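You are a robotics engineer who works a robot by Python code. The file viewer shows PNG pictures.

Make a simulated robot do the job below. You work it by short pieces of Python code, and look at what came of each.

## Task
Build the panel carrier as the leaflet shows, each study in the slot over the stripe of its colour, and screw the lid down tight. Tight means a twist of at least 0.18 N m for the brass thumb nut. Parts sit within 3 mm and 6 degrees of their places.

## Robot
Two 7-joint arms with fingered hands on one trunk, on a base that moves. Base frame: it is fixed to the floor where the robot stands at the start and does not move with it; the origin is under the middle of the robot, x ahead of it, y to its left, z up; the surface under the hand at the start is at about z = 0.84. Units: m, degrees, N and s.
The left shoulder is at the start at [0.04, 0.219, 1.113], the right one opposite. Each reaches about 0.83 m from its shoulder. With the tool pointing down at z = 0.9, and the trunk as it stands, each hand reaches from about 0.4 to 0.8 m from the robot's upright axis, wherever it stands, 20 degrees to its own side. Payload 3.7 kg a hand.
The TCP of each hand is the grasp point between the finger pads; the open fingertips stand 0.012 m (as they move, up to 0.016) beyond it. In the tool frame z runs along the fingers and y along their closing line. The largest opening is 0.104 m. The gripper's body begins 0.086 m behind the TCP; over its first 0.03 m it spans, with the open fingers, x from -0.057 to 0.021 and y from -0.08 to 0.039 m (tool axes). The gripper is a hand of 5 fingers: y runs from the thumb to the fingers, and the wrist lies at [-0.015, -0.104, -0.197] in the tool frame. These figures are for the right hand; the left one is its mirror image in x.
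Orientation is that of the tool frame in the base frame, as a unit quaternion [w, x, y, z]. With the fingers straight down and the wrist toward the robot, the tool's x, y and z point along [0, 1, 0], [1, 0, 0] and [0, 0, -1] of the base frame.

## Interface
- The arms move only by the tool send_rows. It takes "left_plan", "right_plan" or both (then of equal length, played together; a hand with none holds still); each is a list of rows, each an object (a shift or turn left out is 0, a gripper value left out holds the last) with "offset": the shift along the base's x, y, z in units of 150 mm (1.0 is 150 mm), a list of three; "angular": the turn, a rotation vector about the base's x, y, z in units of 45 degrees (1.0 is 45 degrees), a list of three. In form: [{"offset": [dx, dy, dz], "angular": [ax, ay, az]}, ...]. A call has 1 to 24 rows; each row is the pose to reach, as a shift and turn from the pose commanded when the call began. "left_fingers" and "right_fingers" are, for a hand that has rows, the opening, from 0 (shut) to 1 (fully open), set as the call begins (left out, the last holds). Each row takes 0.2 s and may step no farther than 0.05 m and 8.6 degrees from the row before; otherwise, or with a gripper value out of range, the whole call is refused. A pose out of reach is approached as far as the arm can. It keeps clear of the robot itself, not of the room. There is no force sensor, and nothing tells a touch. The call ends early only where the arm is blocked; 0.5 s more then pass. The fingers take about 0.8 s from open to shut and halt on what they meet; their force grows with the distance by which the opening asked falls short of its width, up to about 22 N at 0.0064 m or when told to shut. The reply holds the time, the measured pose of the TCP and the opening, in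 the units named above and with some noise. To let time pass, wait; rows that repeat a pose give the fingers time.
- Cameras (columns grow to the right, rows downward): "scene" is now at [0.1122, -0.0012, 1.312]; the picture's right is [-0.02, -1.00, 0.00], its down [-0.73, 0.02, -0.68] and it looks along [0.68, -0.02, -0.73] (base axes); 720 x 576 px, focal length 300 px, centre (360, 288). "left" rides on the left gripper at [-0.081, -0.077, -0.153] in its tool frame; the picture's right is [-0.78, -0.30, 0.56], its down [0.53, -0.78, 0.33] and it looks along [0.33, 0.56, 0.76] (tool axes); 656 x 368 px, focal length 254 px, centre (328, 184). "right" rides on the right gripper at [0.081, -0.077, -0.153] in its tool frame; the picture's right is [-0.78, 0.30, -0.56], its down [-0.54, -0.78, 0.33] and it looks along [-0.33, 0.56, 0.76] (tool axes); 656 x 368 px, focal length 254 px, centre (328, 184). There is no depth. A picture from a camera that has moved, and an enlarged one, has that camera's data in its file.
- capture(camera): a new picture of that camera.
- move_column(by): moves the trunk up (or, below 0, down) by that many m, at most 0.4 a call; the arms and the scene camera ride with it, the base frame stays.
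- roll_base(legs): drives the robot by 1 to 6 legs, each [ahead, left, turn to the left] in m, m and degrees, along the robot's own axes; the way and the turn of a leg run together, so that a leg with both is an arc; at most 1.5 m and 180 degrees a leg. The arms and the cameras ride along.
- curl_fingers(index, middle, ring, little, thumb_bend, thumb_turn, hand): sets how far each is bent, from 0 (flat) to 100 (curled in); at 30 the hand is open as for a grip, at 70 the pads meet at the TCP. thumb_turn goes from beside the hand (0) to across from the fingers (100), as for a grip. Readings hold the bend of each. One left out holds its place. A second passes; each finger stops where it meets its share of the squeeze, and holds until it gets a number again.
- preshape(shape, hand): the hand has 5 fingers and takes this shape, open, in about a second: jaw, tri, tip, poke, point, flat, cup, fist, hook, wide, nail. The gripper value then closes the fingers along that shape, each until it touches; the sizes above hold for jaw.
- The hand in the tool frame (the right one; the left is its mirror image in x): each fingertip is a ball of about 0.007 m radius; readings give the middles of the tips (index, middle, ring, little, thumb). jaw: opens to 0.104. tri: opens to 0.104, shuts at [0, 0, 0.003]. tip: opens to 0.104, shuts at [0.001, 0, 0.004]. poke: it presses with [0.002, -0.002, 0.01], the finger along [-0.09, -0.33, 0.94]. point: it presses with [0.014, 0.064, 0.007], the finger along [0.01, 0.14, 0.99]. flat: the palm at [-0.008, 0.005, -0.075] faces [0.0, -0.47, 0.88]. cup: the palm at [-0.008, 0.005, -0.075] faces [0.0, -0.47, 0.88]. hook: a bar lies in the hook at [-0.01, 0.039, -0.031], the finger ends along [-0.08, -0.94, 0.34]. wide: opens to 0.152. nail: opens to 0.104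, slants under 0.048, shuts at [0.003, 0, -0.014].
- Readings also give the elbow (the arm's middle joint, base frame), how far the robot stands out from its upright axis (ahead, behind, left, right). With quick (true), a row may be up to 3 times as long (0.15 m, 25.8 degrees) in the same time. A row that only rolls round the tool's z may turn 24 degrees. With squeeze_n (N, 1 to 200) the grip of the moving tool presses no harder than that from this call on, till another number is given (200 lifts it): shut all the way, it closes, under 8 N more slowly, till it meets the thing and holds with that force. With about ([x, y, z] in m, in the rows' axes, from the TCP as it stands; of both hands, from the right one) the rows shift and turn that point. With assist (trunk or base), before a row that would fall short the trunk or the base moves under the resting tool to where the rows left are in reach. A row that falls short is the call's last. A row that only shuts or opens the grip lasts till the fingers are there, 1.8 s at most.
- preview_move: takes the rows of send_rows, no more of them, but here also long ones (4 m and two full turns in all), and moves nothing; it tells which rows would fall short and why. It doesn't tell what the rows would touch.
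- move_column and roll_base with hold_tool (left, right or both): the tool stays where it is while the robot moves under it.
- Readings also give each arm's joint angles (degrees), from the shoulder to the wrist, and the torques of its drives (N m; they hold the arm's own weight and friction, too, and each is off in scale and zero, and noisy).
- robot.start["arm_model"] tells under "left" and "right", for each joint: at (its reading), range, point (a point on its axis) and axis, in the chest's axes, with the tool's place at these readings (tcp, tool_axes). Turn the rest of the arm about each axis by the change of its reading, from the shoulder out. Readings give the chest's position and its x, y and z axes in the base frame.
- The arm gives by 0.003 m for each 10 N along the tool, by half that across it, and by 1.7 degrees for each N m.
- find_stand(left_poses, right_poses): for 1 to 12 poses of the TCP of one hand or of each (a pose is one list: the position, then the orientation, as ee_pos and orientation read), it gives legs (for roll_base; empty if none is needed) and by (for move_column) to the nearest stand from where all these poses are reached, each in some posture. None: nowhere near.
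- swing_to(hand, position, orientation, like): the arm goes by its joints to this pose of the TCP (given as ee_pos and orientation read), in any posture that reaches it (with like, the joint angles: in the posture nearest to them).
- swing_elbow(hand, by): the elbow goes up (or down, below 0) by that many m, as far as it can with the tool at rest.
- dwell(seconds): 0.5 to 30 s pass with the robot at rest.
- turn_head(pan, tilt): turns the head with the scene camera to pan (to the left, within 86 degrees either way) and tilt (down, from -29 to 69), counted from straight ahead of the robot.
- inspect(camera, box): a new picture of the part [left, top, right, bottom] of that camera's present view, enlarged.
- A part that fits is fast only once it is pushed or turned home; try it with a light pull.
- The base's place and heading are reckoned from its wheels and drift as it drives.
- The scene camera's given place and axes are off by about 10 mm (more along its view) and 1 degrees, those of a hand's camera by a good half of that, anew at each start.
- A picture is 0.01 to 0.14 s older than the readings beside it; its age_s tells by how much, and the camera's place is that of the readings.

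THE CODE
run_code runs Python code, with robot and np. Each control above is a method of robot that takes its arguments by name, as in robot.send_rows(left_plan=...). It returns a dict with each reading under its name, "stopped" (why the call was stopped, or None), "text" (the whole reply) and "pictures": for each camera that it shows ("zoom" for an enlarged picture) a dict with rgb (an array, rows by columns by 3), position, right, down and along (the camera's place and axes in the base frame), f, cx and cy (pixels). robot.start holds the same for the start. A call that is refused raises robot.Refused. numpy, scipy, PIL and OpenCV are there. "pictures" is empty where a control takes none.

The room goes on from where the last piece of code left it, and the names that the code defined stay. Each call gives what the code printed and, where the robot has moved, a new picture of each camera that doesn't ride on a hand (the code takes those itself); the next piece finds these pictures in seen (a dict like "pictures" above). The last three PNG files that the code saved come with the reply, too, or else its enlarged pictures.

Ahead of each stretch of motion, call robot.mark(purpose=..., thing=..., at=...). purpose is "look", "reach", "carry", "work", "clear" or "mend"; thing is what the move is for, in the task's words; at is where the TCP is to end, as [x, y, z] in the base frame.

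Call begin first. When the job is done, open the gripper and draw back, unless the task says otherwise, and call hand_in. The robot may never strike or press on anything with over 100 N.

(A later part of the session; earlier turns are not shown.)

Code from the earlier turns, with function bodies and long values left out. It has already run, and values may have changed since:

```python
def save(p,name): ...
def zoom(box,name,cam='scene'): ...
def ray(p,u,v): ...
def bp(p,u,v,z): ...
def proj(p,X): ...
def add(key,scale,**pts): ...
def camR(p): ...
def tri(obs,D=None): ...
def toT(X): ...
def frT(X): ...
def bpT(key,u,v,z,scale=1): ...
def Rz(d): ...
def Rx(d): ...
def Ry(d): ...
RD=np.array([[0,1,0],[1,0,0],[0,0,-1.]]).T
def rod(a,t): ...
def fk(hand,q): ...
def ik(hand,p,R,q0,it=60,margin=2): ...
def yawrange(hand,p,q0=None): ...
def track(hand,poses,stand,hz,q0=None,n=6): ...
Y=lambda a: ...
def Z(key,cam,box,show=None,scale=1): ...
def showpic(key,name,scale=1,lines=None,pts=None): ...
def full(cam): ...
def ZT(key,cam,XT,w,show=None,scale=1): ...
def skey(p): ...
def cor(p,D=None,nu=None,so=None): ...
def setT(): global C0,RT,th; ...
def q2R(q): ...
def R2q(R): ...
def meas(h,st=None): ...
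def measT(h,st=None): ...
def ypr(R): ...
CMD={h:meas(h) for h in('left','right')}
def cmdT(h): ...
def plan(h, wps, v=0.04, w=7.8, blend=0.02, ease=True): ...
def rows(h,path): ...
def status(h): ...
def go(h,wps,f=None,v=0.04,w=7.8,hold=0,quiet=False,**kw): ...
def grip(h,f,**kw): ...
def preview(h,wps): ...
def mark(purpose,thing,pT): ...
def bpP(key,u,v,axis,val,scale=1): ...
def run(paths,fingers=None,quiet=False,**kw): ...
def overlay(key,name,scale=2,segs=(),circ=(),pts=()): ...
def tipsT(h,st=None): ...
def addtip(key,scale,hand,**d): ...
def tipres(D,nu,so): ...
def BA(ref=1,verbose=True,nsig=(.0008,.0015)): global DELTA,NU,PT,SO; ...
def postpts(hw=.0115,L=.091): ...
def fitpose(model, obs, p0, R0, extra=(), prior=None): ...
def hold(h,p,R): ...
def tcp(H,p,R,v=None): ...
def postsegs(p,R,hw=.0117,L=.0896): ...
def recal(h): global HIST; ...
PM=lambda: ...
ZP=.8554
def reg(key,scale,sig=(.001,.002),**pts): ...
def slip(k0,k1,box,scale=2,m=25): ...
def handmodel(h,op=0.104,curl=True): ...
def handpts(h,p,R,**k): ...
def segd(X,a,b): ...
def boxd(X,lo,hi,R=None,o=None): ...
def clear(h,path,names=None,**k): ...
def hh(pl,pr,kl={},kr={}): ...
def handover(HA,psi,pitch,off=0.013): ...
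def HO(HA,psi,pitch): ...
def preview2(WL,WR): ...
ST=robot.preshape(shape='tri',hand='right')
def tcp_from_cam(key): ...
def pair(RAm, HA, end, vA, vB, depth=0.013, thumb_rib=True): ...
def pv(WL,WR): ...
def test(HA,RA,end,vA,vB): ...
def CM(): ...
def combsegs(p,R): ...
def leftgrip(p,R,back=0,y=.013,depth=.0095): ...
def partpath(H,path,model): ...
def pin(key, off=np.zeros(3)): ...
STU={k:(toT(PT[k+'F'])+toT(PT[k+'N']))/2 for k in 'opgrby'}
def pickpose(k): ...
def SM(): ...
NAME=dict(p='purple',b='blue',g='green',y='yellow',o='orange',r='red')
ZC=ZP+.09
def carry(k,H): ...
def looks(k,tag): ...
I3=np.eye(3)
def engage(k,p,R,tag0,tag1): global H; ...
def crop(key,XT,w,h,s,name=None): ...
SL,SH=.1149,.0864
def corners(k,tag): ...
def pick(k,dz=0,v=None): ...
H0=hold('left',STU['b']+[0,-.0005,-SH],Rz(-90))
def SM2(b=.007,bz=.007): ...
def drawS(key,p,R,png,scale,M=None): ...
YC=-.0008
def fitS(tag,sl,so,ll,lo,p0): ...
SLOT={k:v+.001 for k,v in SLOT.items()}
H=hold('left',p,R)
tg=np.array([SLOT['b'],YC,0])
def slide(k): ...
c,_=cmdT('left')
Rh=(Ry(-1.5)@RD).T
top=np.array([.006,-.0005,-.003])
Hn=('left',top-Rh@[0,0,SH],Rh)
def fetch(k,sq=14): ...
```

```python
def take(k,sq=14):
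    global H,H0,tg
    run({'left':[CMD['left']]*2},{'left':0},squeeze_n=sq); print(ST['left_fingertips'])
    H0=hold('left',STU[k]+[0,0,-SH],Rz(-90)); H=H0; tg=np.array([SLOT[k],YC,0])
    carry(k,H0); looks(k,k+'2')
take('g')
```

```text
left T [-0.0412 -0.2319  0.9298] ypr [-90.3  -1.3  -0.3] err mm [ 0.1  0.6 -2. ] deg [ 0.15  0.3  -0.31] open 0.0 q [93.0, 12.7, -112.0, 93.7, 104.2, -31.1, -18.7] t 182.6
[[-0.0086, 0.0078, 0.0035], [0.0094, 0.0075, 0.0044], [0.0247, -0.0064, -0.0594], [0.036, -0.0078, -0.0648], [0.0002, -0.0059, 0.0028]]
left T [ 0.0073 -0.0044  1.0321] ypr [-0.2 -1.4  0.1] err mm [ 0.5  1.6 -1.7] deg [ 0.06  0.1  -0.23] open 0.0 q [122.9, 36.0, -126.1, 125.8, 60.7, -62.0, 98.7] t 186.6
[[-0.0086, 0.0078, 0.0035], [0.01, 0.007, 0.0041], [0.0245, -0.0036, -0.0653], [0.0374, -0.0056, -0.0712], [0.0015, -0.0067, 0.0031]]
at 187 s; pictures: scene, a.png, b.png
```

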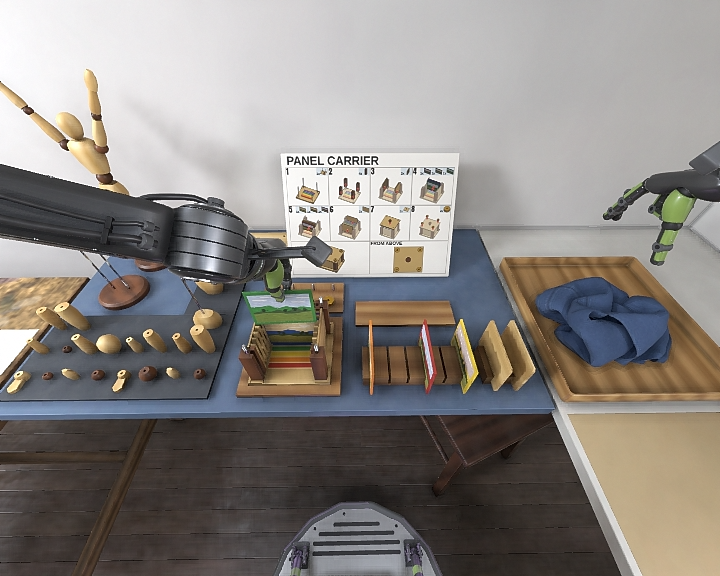

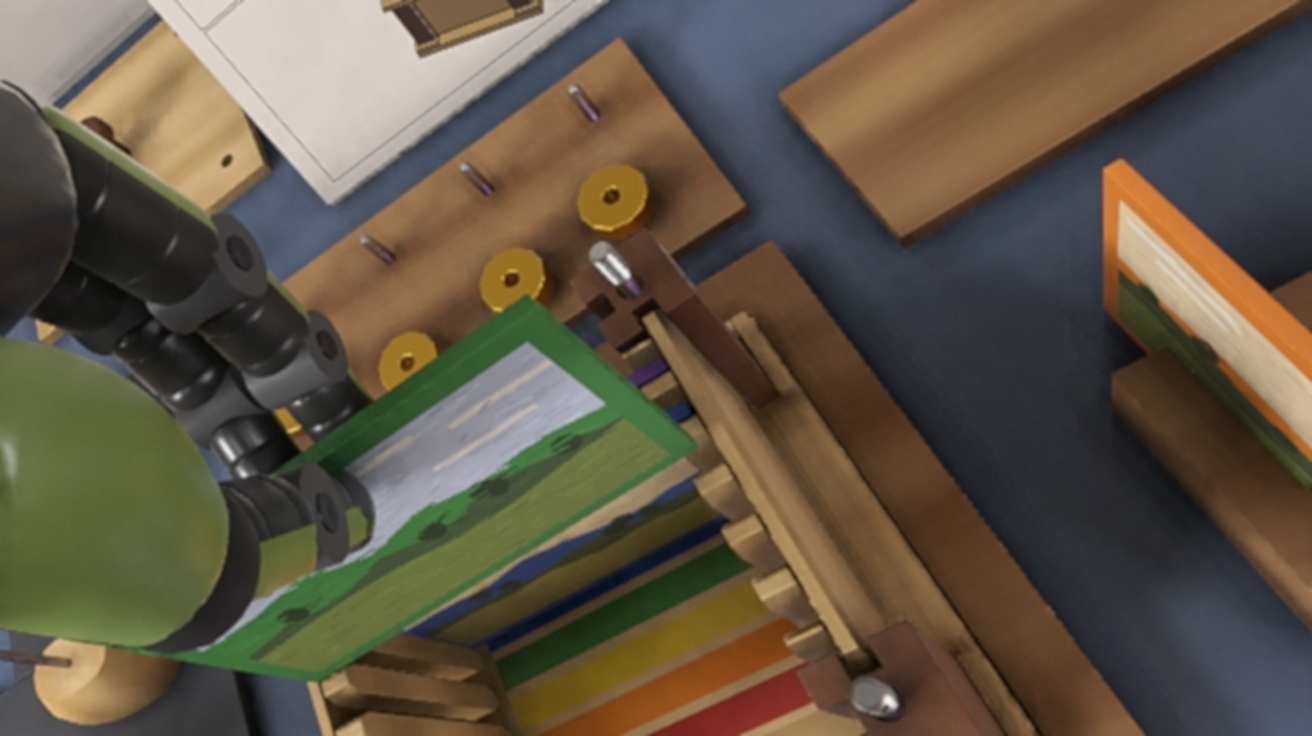

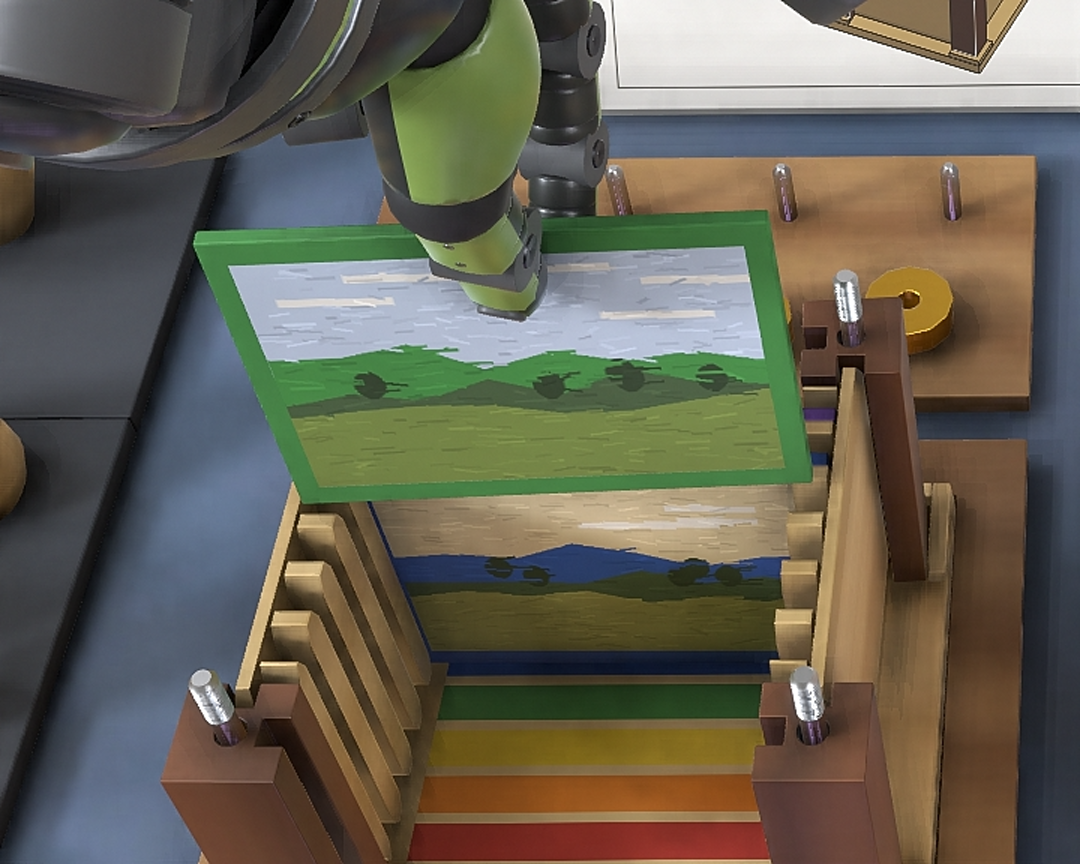

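```python
p,R=fitS('g2',dict(tFL=(202,677),tFR=(803,675),tBR=(847,278),n4=(909,298)),
 dict(TL=(194,243),TLb=(196,231),TR=(767,222),TRb=(766,210),BL=(303,503),BR=(812,481),iTL=(228,266),iTR=(744,246),iBL=(318,488),iBR=(785,468)),
 dict(tBR=(601,252),tFR=(869,692),n4=(611,195),n3=(511,278),n2=(406,361)),
 dict(TRb=(527,295),BR=(696,448),BL=(318,681),iTR=(527,342),iBR=(668,456),iBL=(315,672)),tg+[0,0,ZC+.005])
for uv in [(788,515),(782,563),(776,611),(334,517),(322,565),(309,614)]: print(bpT('sg2',*uv,.9439,1.5).round(4),end=' ')
print()
for uv in [(301,503),(252,688),(833,460),(812,668)]: print(bpT('sg2',*uv,ZC,1.5).round(4),end=' ')
print()
for uv in [(696,483),(724,531),(754,585)]: print(bpT('lg2',*uv,.9439,2).round(4),end=' ')
```

```text
reg sg2 [-0.1  0.  -0.7  0.2 -0.3 -4.7] res [-0.   0.2  0.4  0.1 -1.8 -0.6  0.4  0.1]
pin [ 1.4  1.6  0.6  4.  -2.5 -2. ]
reg lg2 [-0.7  0.8  0.7  0.7  1.8 -0.2] res [-0.5  0.5 -0.1  0.   0.1 -0.3  0.  -0.3  0.8  0.1]
cam tcp [ 0.0073 -0.0051  1.0346] [ 0.0068 -0.006   1.0338]
fit p [0.0056 0.0005 0.9505] rot xyz deg vs nominal [-0.5   1.57  2.32] extra [5.18 6.25] sd mm [0.35 0.17 0.32] deg [0.13 0.24 0.17]
 res [-0.5  1.6  1.1 -0.1 -0.8  1.   0.7 -0.6 -0.4  0.7 -0.4  1.2 -0.1 -0.5  0.  -0.5  0.4 -1.2  0.3 -0.7 -0.   0.1  0.1 -0.1  0.2  0.2]
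fit p [0.0059 0.0008 0.9503] rot xyz deg vs nominal [-0.38  1.47  2.38] extra [5.24 6.22] sd mm [0.24 0.17 0.29] deg [0.12 0.17 0.14]
 res [-0.7  1.4  0.8 -0.2 -1.   1.   0.4 -0.5 -1.   0.1 -1.1  0.8 -0.2 -0.8 -0.4 -0.5 -0.  -1.6 -0.5 -1.   0.2 -0.3  1.6 -0.3  0.5  1.   0.7  0.   1.2
 -1.7  2.6 -0.5 -0.   0.1 -0.3 -0.   0.2  0.2]
BL [0.0035 0.0582 0.9499]
BR [ 0.0083 -0.0566  0.9506]
[ 0.002  -0.0513  0.9439] [-0.0111 -0.0512  0.9439] [-0.0238 -0.051   0.9439] [0.002  0.0523 0.9439] [-0.0111  0.0522  0.9439] [-0.024   0.0522  0.9439] 
[0.0048 0.0601 0.9454] [-0.0437  0.0598  0.9454] [ 0.0164 -0.0605  0.9454] [-0.0394 -0.0605  0.9454] 
[ 0.0018 -0.0511  0.9439] [-0.0107 -0.0511  0.9439] [-0.0238 -0.0508  0.9439]
at 187 s; pictures: none, as the robot has not moved
```

```python
SLOT.update(g=.0079,y=-.0051,o=-.0181,r=-.0311); YC=.0002
def enter(k,p,R,t0,t1):
    global H,tg
    H=hold('left',p,R); tg=np.array([SLOT[k],YC,0])
    go('left',[tcp(H,tg+[0,0,ZC+.002],I3,.003),tcp(H,tg+[0,0,ZC-.0045],I3,.003)],w=1.5)
    looks(k,t1); slip('l'+t0,'l'+t1,(520,340,660,470))
enter('g',p,R,'g2','g3')
```

```text
left T [ 0.0081 -0.0074  1.0235] ypr [-2.3 -2.9  0.1] err mm [ 1.8 -0.2 -0.9] deg [-0.34  0.11  0.11] open 0.0 q [121.3, 36.2, -126.6, 126.9, 56.0, -61.6, 99.9] t 188.2
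slip px [3 2] score 0.78
at 188 s; pictures: scene, a.png, b.png
```

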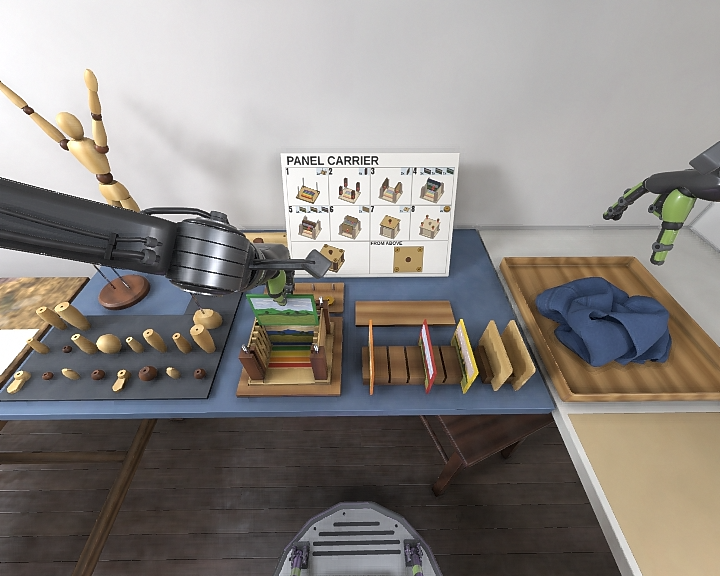

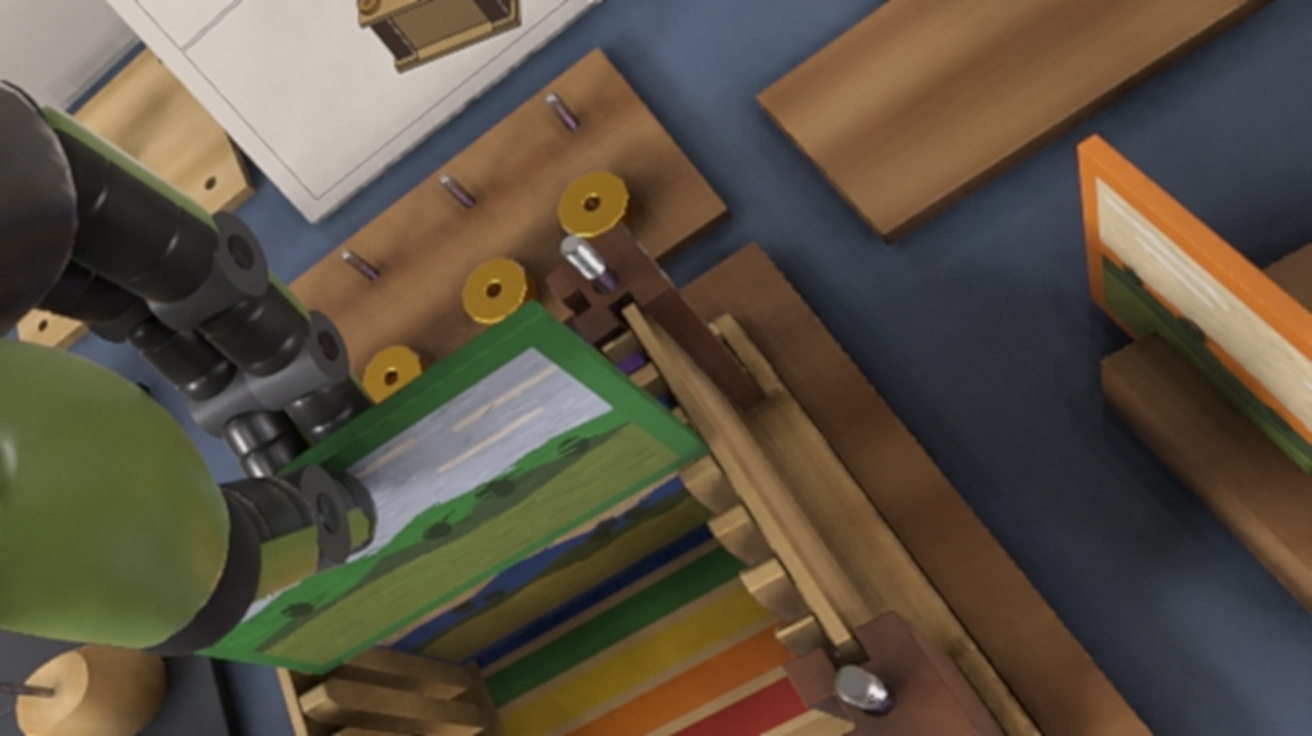

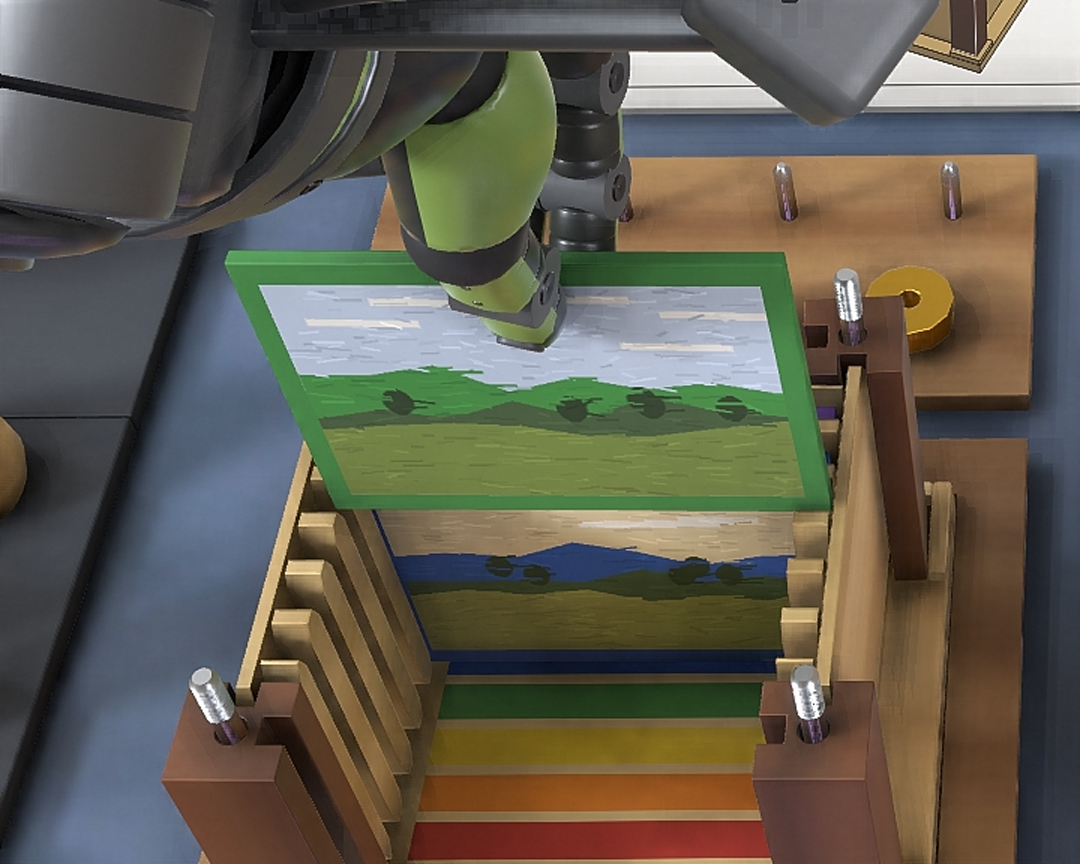

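```python
print(ST['left_fingertips'])
p,R=fitS('g3',dict(tFL=(203,676),tFR=(805,674),tBR=(847,276),n4=(909,297)),
 dict(TL=(225,263),TLb=(228,251),TR=(785,265),TRb=(784,253),BL=(336,508),BR=(832,511),iTL=(259,285),iTR=(762,286),iBL=(350,494),iBR=(805,497)),
 dict(tBR=(573,247),tFR=(856,686),n4=(592,203),n3=(493,289),n2=(390,378)),
 dict(TRb=(532,300),BR=(708,452),BL=(318,673),iTR=(533,347),iBR=(680,459),iBL=(314,664)),tg+[0,0,ZC-.0045])
ZT('lz','left',[SLOT['g'],-.055,.945],70,'a.png',2); ZT('sz','scene',[SLOT['g'],0,.945],85,'b.png',1.5)
```

```text
[[-0.0073, 0.007, 0.003], [0.0078, 0.0068, 0.0034], [0.0245, -0.0036, -0.0653], [0.0374, -0.0056, -0.0712], [0.0015, -0.0067, 0.0031]]
reg sg3 [-0.6  0.2 -0.2 -0.2  0.1 -3.8] res [ 0.1  0.4 -0.  -0.2 -1.2 -0.2  0.8  0. ]
pin [ 1.9  2.2 -1.   4.1 -3.9  3.8]
reg lg3 [ 0.4  0.3 -0.3  0.3  2.  -1.8] res [-0.7  0.3  0.2  0.  -0.1 -0.2  0.1  0.2  0.4 -0.4]
cam tcp [ 0.0076 -0.0074  1.0245] [ 0.0063 -0.0071  1.0244]
fit p [ 0.0073 -0.0032  0.941 ] rot xyz deg vs nominal [-1.12  0.02 -1.48] extra [5.17 6.13] sd mm [0.32 0.18 0.34] deg [0.14 0.21 0.16]
 res [ 0.1  1.3  1.5 -0.5 -1.4  1.1  0.8 -0.7 -0.5  0.6 -0.6  0.3 -0.3 -0.4 -0.2 -0.   0.4 -0.3  0.3 -0.8 -0.  -0.2  0.3 -0.1  0.  -0.2]
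fit p [ 0.0079 -0.0029  0.9406] rot xyz deg vs nominal [-1.06  0.   -1.47] extra [5.12 6.13] sd mm [0.26 0.16 0.35] deg [0.12 0.17 0.13]
 res [ 0.2  0.8  1.7 -1.  -1.7  0.8  0.5 -1.  -0.7 -0.  -1.1 -0.2 -0.4 -0.9 -0.3 -0.3  0.1 -1.  -0.  -1.3  0.6  0.5  0.6  0.   2.5  2.   0.4  0.6  0.1
 -1.1  5.   1.  -0.  -0.2 -0.6 -0.1  0.  -0.2]
BL [0.0093 0.0545 0.9395]
BR [ 0.0064 -0.0604  0.9417]
at 188 s; pictures: a.png, b.png
```

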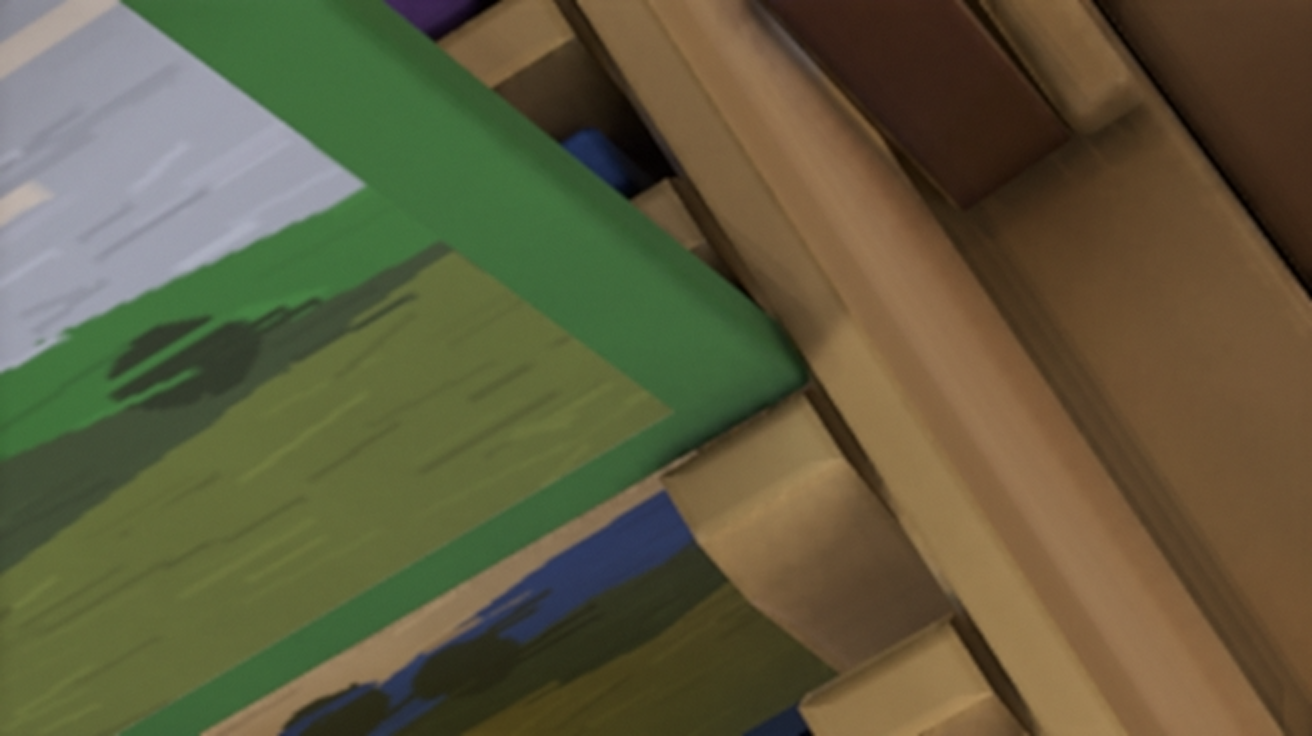

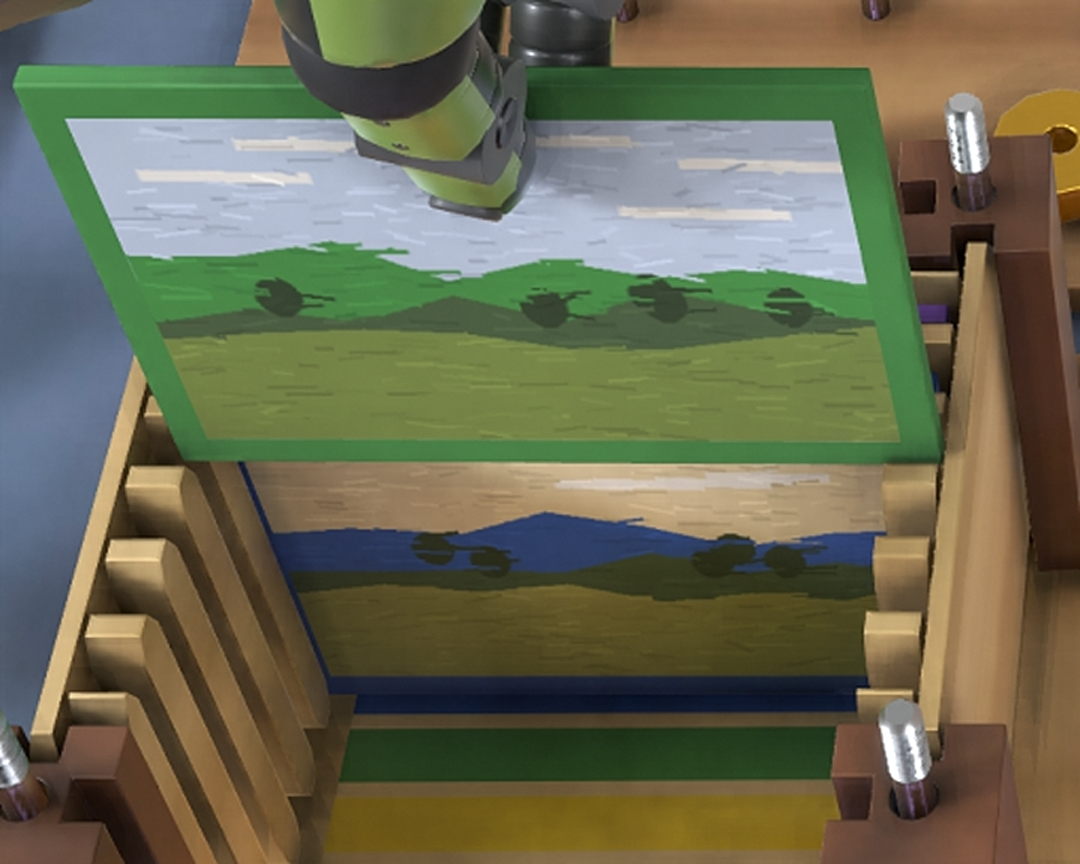

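```python
H=hold('left',p,R); YC=-.0004; tg=np.array([SLOT['g'],YC,0])
go('left',[tcp(H,tg+[0,0,ZC-.0055],I3,.002),tcp(H,tg+[0,0,ZC-.015],I3,.004)],w=1.3)
looks('g','g4'); slip('lg3','lg4',(520,340,660,470))
```

```text
left T [ 0.0075 -0.0044  1.0127] ypr [-1.1 -2.5  1.2] err mm [ 1.1  1.8 -1.4] deg [-0.24  0.41 -0.18] open 0.0 q [119.8, 35.0, -126.9, 126.6, 54.8, -63.2, 101.5] t 189.5
slip px [ 0 -1] score 0.79
at 189 s; pictures: scene, a.png, b.png
```

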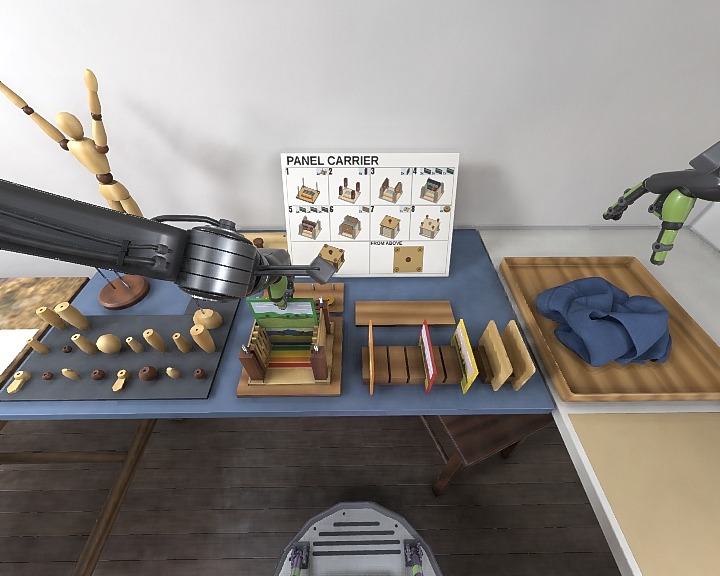

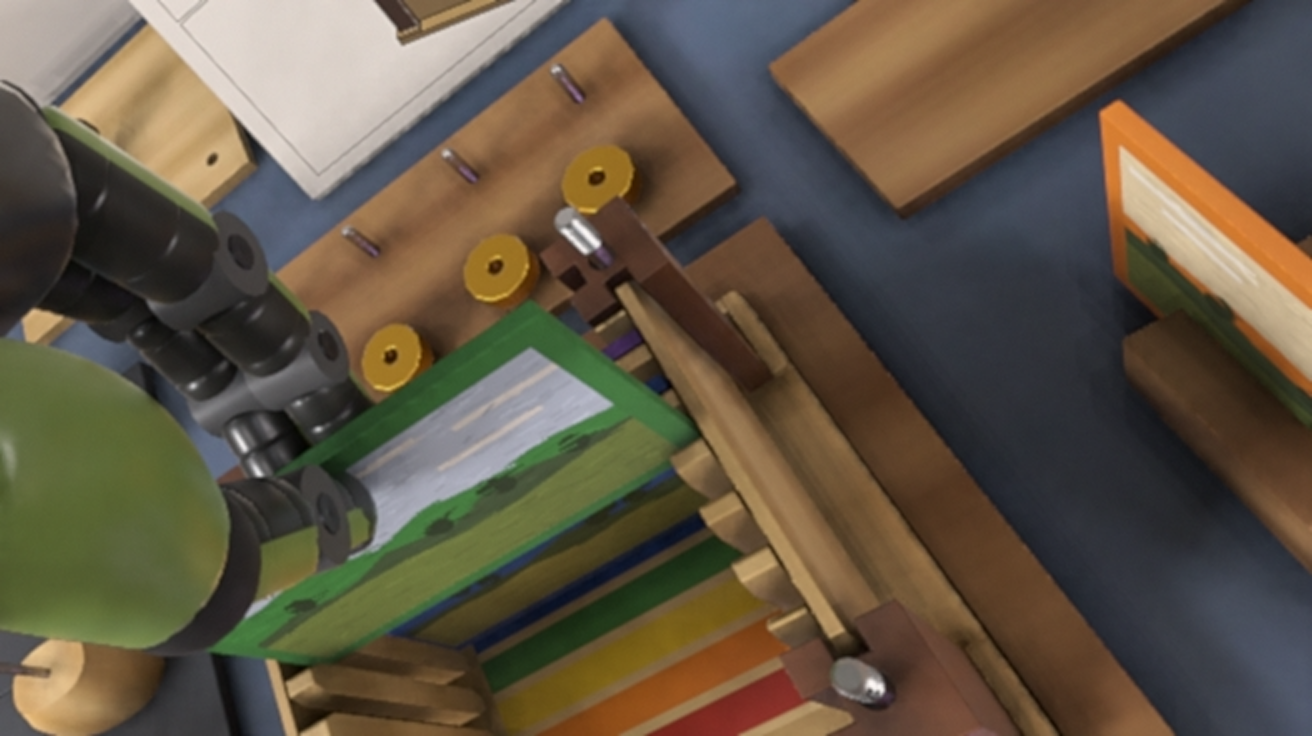

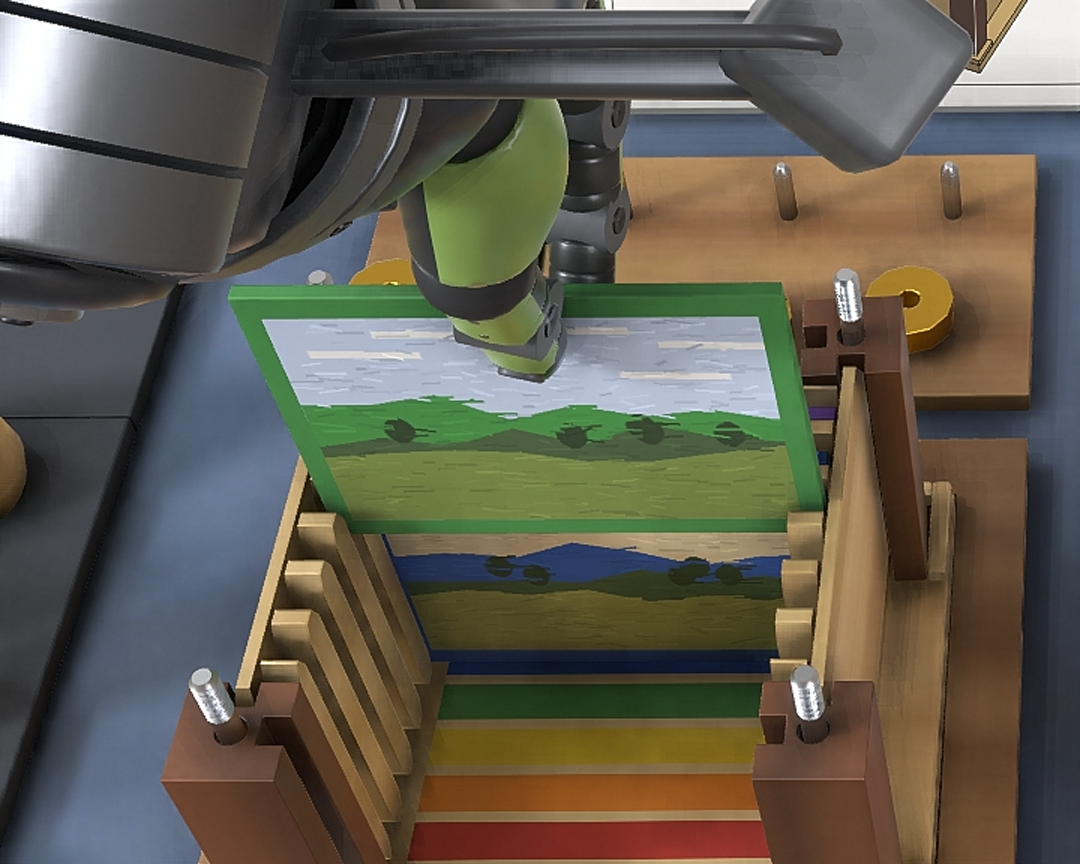

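```python
def finish(k,tag):
    go('left',[tcp(H,tg+[0,0,ZP+.024],I3,.014),tcp(H,tg+[0,0,ZP+.0155],I3,.006)],w=1.3)
    c,_=cmdT('left'); mark('clear',NAME[k]+' study',c+[0,0,.03])
    grip('left',.11); looks(k,tag)
finish('g','g5')
for k in 'yor':
    print(k,pv([pick(k,.06),pick(k)],None), '|', pv([tcp(Hn,[SLOT[k],0,.976],I3),tcp(Hn,[SLOT[k],0,ZP+.015],I3)],None))
```

```text
left T [ 0.0064 -0.006   0.9546] ypr [-1.2 -2.6  1.3] err mm [-0.   0.1  0. ] deg [-0.17  0.32 -0.18] open 0.0 q [106.4, 35.3, -125.4, 124.7, 42.4, -66.2, 104.9] t 191.3
left T [ 0.0059 -0.0065  0.9541] ypr [-1.2 -2.6  1.1] err mm [-0.6 -0.3 -0.5] deg [-0.33  0.35 -0.27] open 0.0106 q [106.3, 35.4, -125.4, 124.9, 42.2, -66.3, 105.0] t 192.6
y every row is in reach | every row is in reach
o every row is in reach | every row is in reach
r every row is in reach | every row is in reach
at 193 s; pictures: scene, a.png, b.png
```

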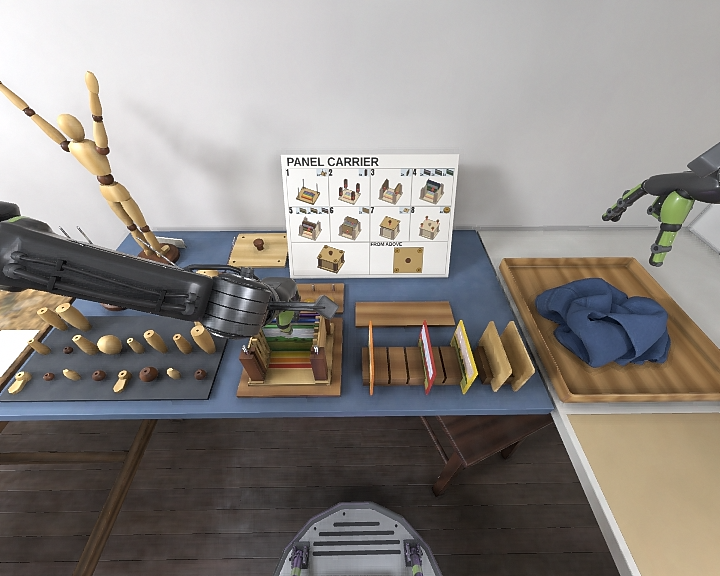

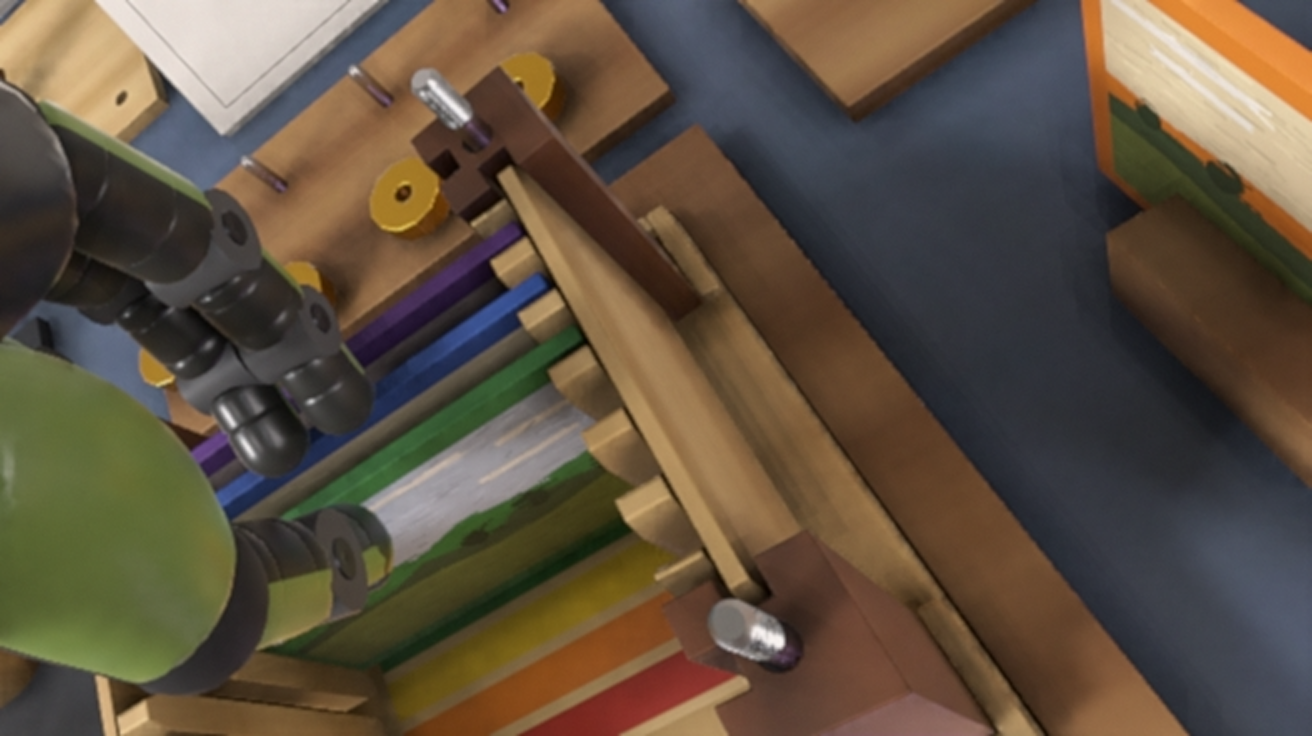

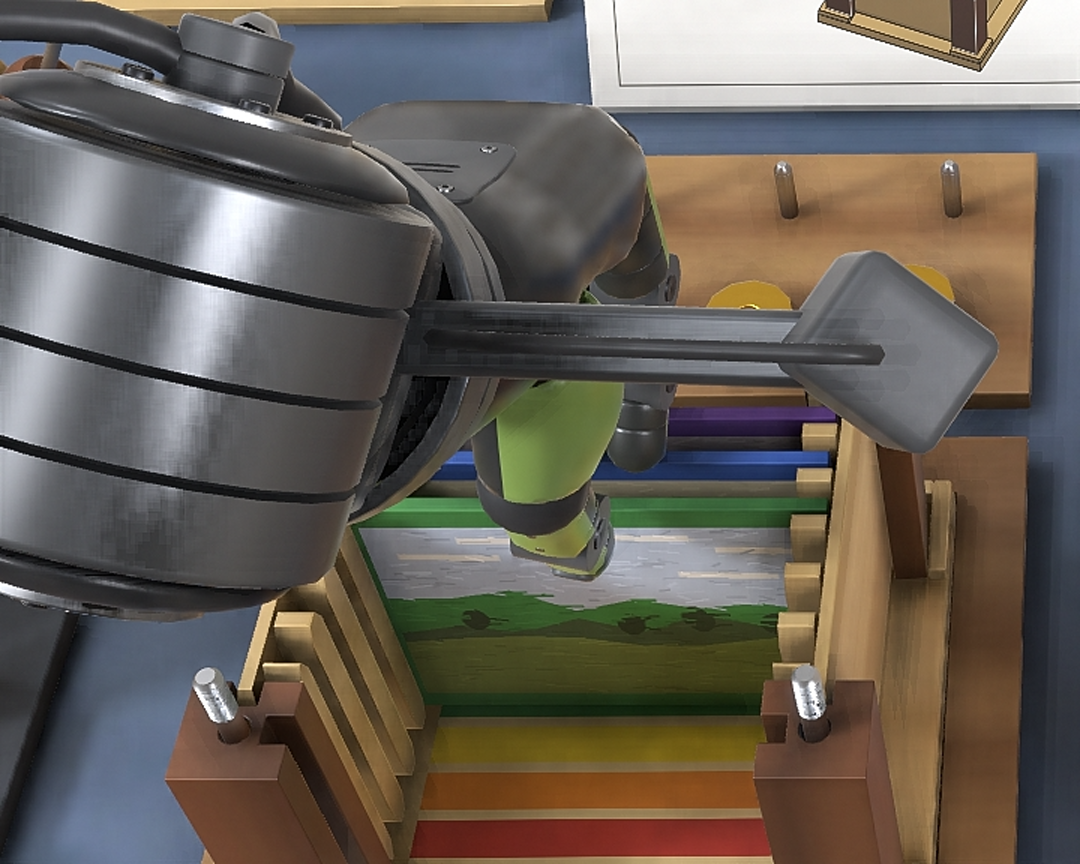

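```python
Rh=(Rz(-1)@Ry(-2.2)@RD).T; top=np.array([.006,-.0005,-.003]); Hn=('left',top-Rh@[0,0,SH],Rh)
fetch('y'); print(ST['left_fingertips'])
ZT('sc','scene',[0,0,.93],110,'c.png',1.5)
```

```text
left T [-0.0415 -0.3415  0.9301] ypr [-91.2  -2.2  -0.3] err mm [-0.3 -1.2 -1.9] deg [ 0.05  0.27 -0.23] open 0.0102 q [79.0, -3.0, -94.2, 75.6, 90.5, -45.6, -16.2] t 196.7
[[-0.0088, 0.0124, 0.0031], [0.0077, 0.0127, 0.0048], [0.0255, -0.0072, -0.0558], [0.0352, -0.0078, -0.0623], [-0.0005, -0.0134, 0.0027]]
at 197 s; pictures: scene, a.png, b.png, c.png
```

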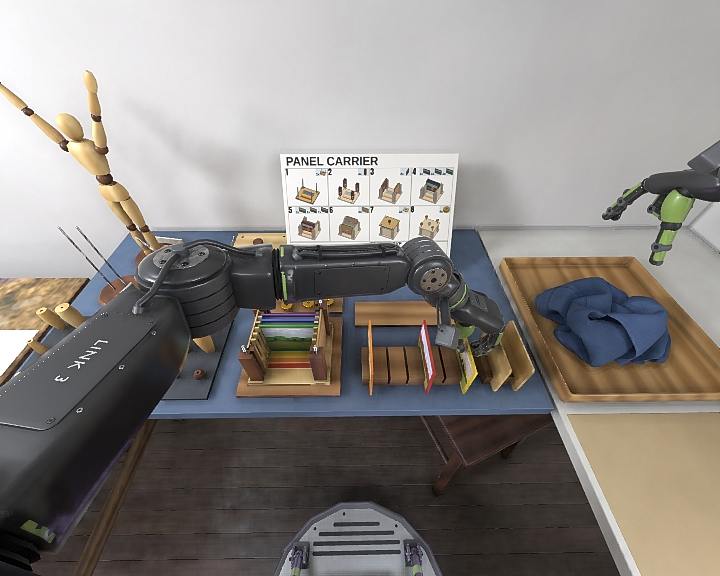

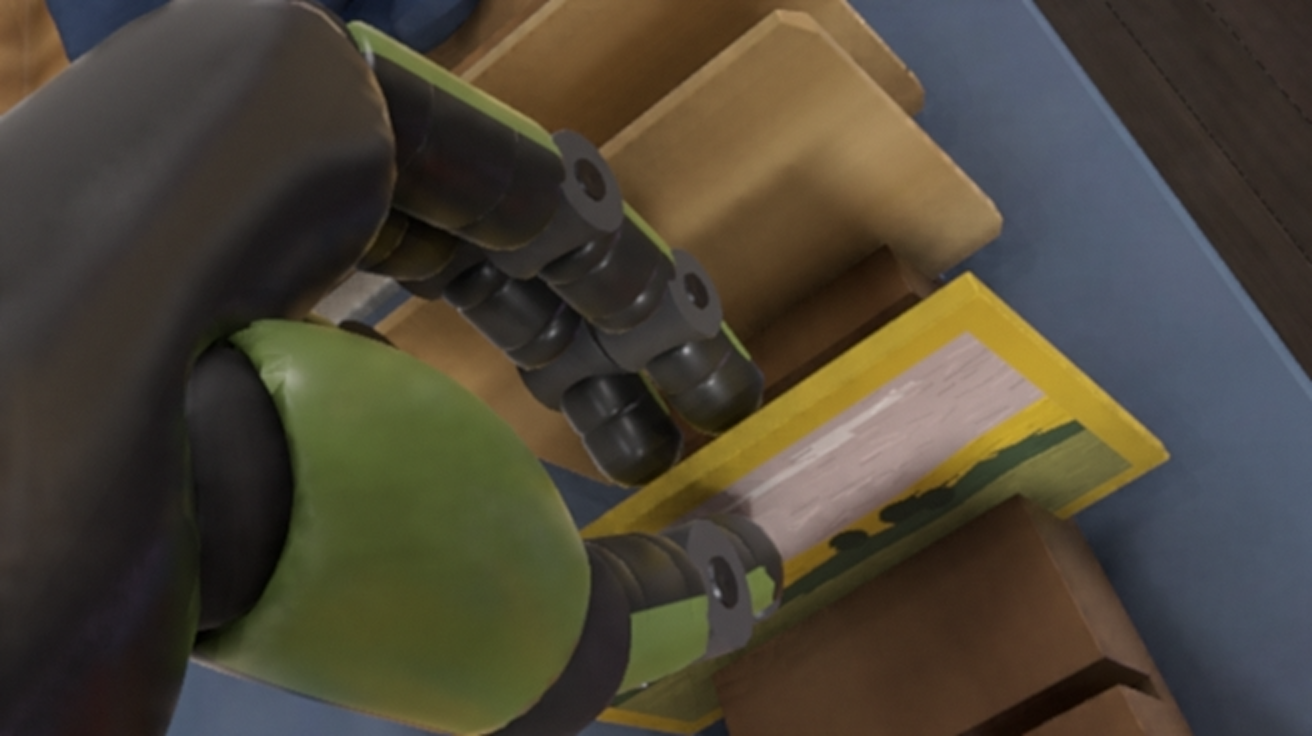

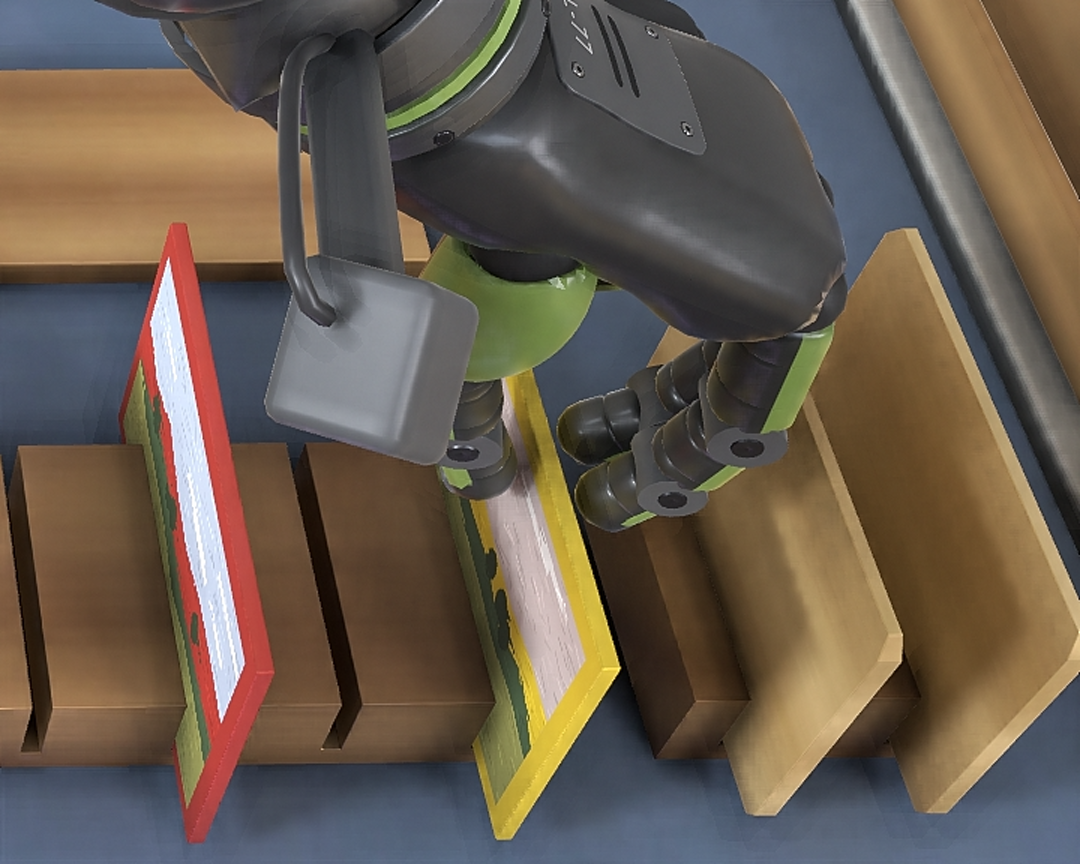

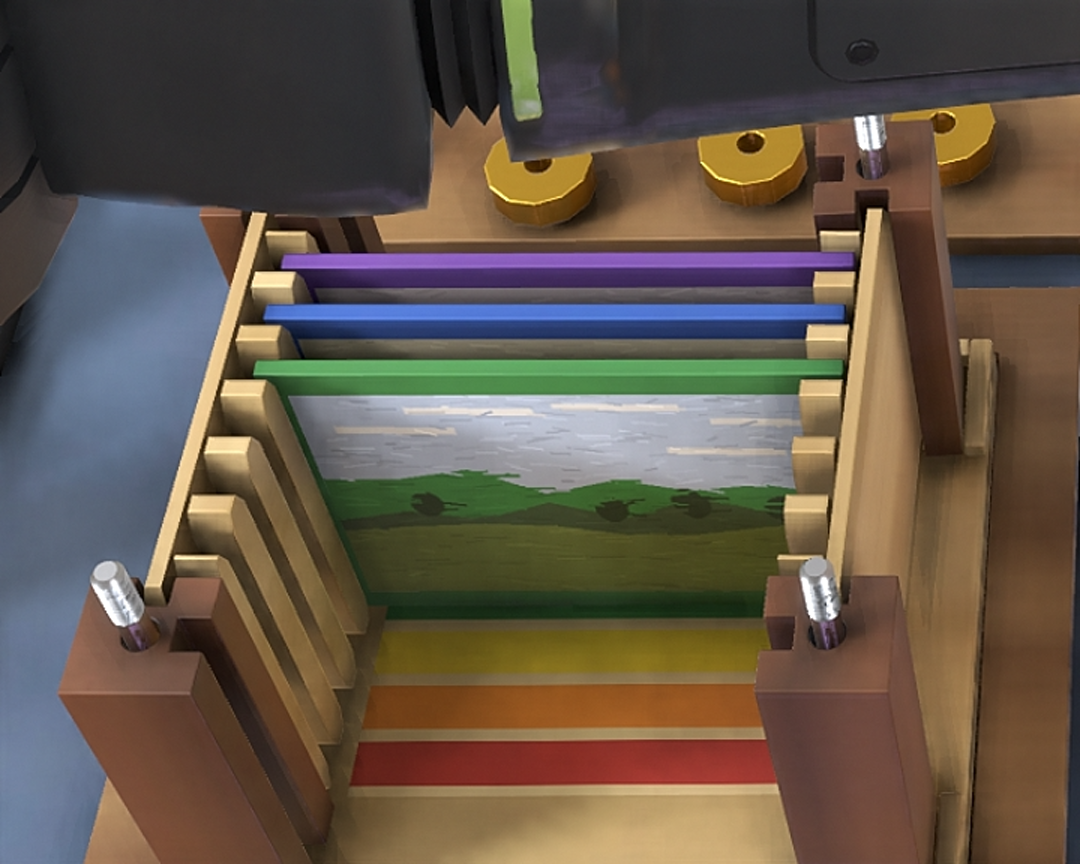

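```python
reg('sc',1.5,tFL=(108,571),tFR=(817,568),n3=(750,142),n4=(943,121))
for uv in [(801,386),(793,443),(785,502),(263,386),(248,443),(233,502)]: print(bpT('sc',*uv,.9439,1.5).round(4),end=' ')
print()
take('y')
```

```text
reg sc [-0.3  0.4 -0.9  0.4  0.2 -2.1] res [-0.2  1.  -0.1 -0.4  0.7 -0.8 -0.2  0.2]
[ 0.0002 -0.0519  0.9439] [-0.0129 -0.0516  0.9439] [-0.0261 -0.0513  0.9439] [0.0012 0.0522 0.9439] [-0.0119  0.0523  0.9439] [-0.0251  0.0522  0.9439] 
left T [-0.0414 -0.3419  0.9296] ypr [-91.2  -2.2  -0.3] err mm [-0.2 -1.6 -2.4] deg [ 0.05  0.27 -0.23] open 0.0 q [78.9, -3.0, -94.3, 75.5, 90.5, -45.5, -16.2] t 198.0
[[-0.0078, 0.0067, 0.0036], [0.0082, 0.0059, 0.004], [0.025, -0.0071, -0.061], [0.0361, -0.0076, -0.0663], [0.0002, -0.0068, 0.0028]]
left T [-0.0036 -0.006   1.0326] ypr [-1.1 -2.1  0.1] err mm [ 1.  -0.  -1.2] deg [ 0.15  0.14 -0.12] open 0.0 q [101.4, 43.8, -102.0, 128.7, 54.2, -79.0, 89.6] t 202.1
[[-0.0078, 0.0067, 0.0036], [0.0082, 0.0059, 0.004], [0.0256, -0.0037, -0.066], [0.0374, -0.0044, -0.0708], [0.0002, -0.0068, 0.0028]]
at 202 s; pictures: scene, a.png, b.png
```

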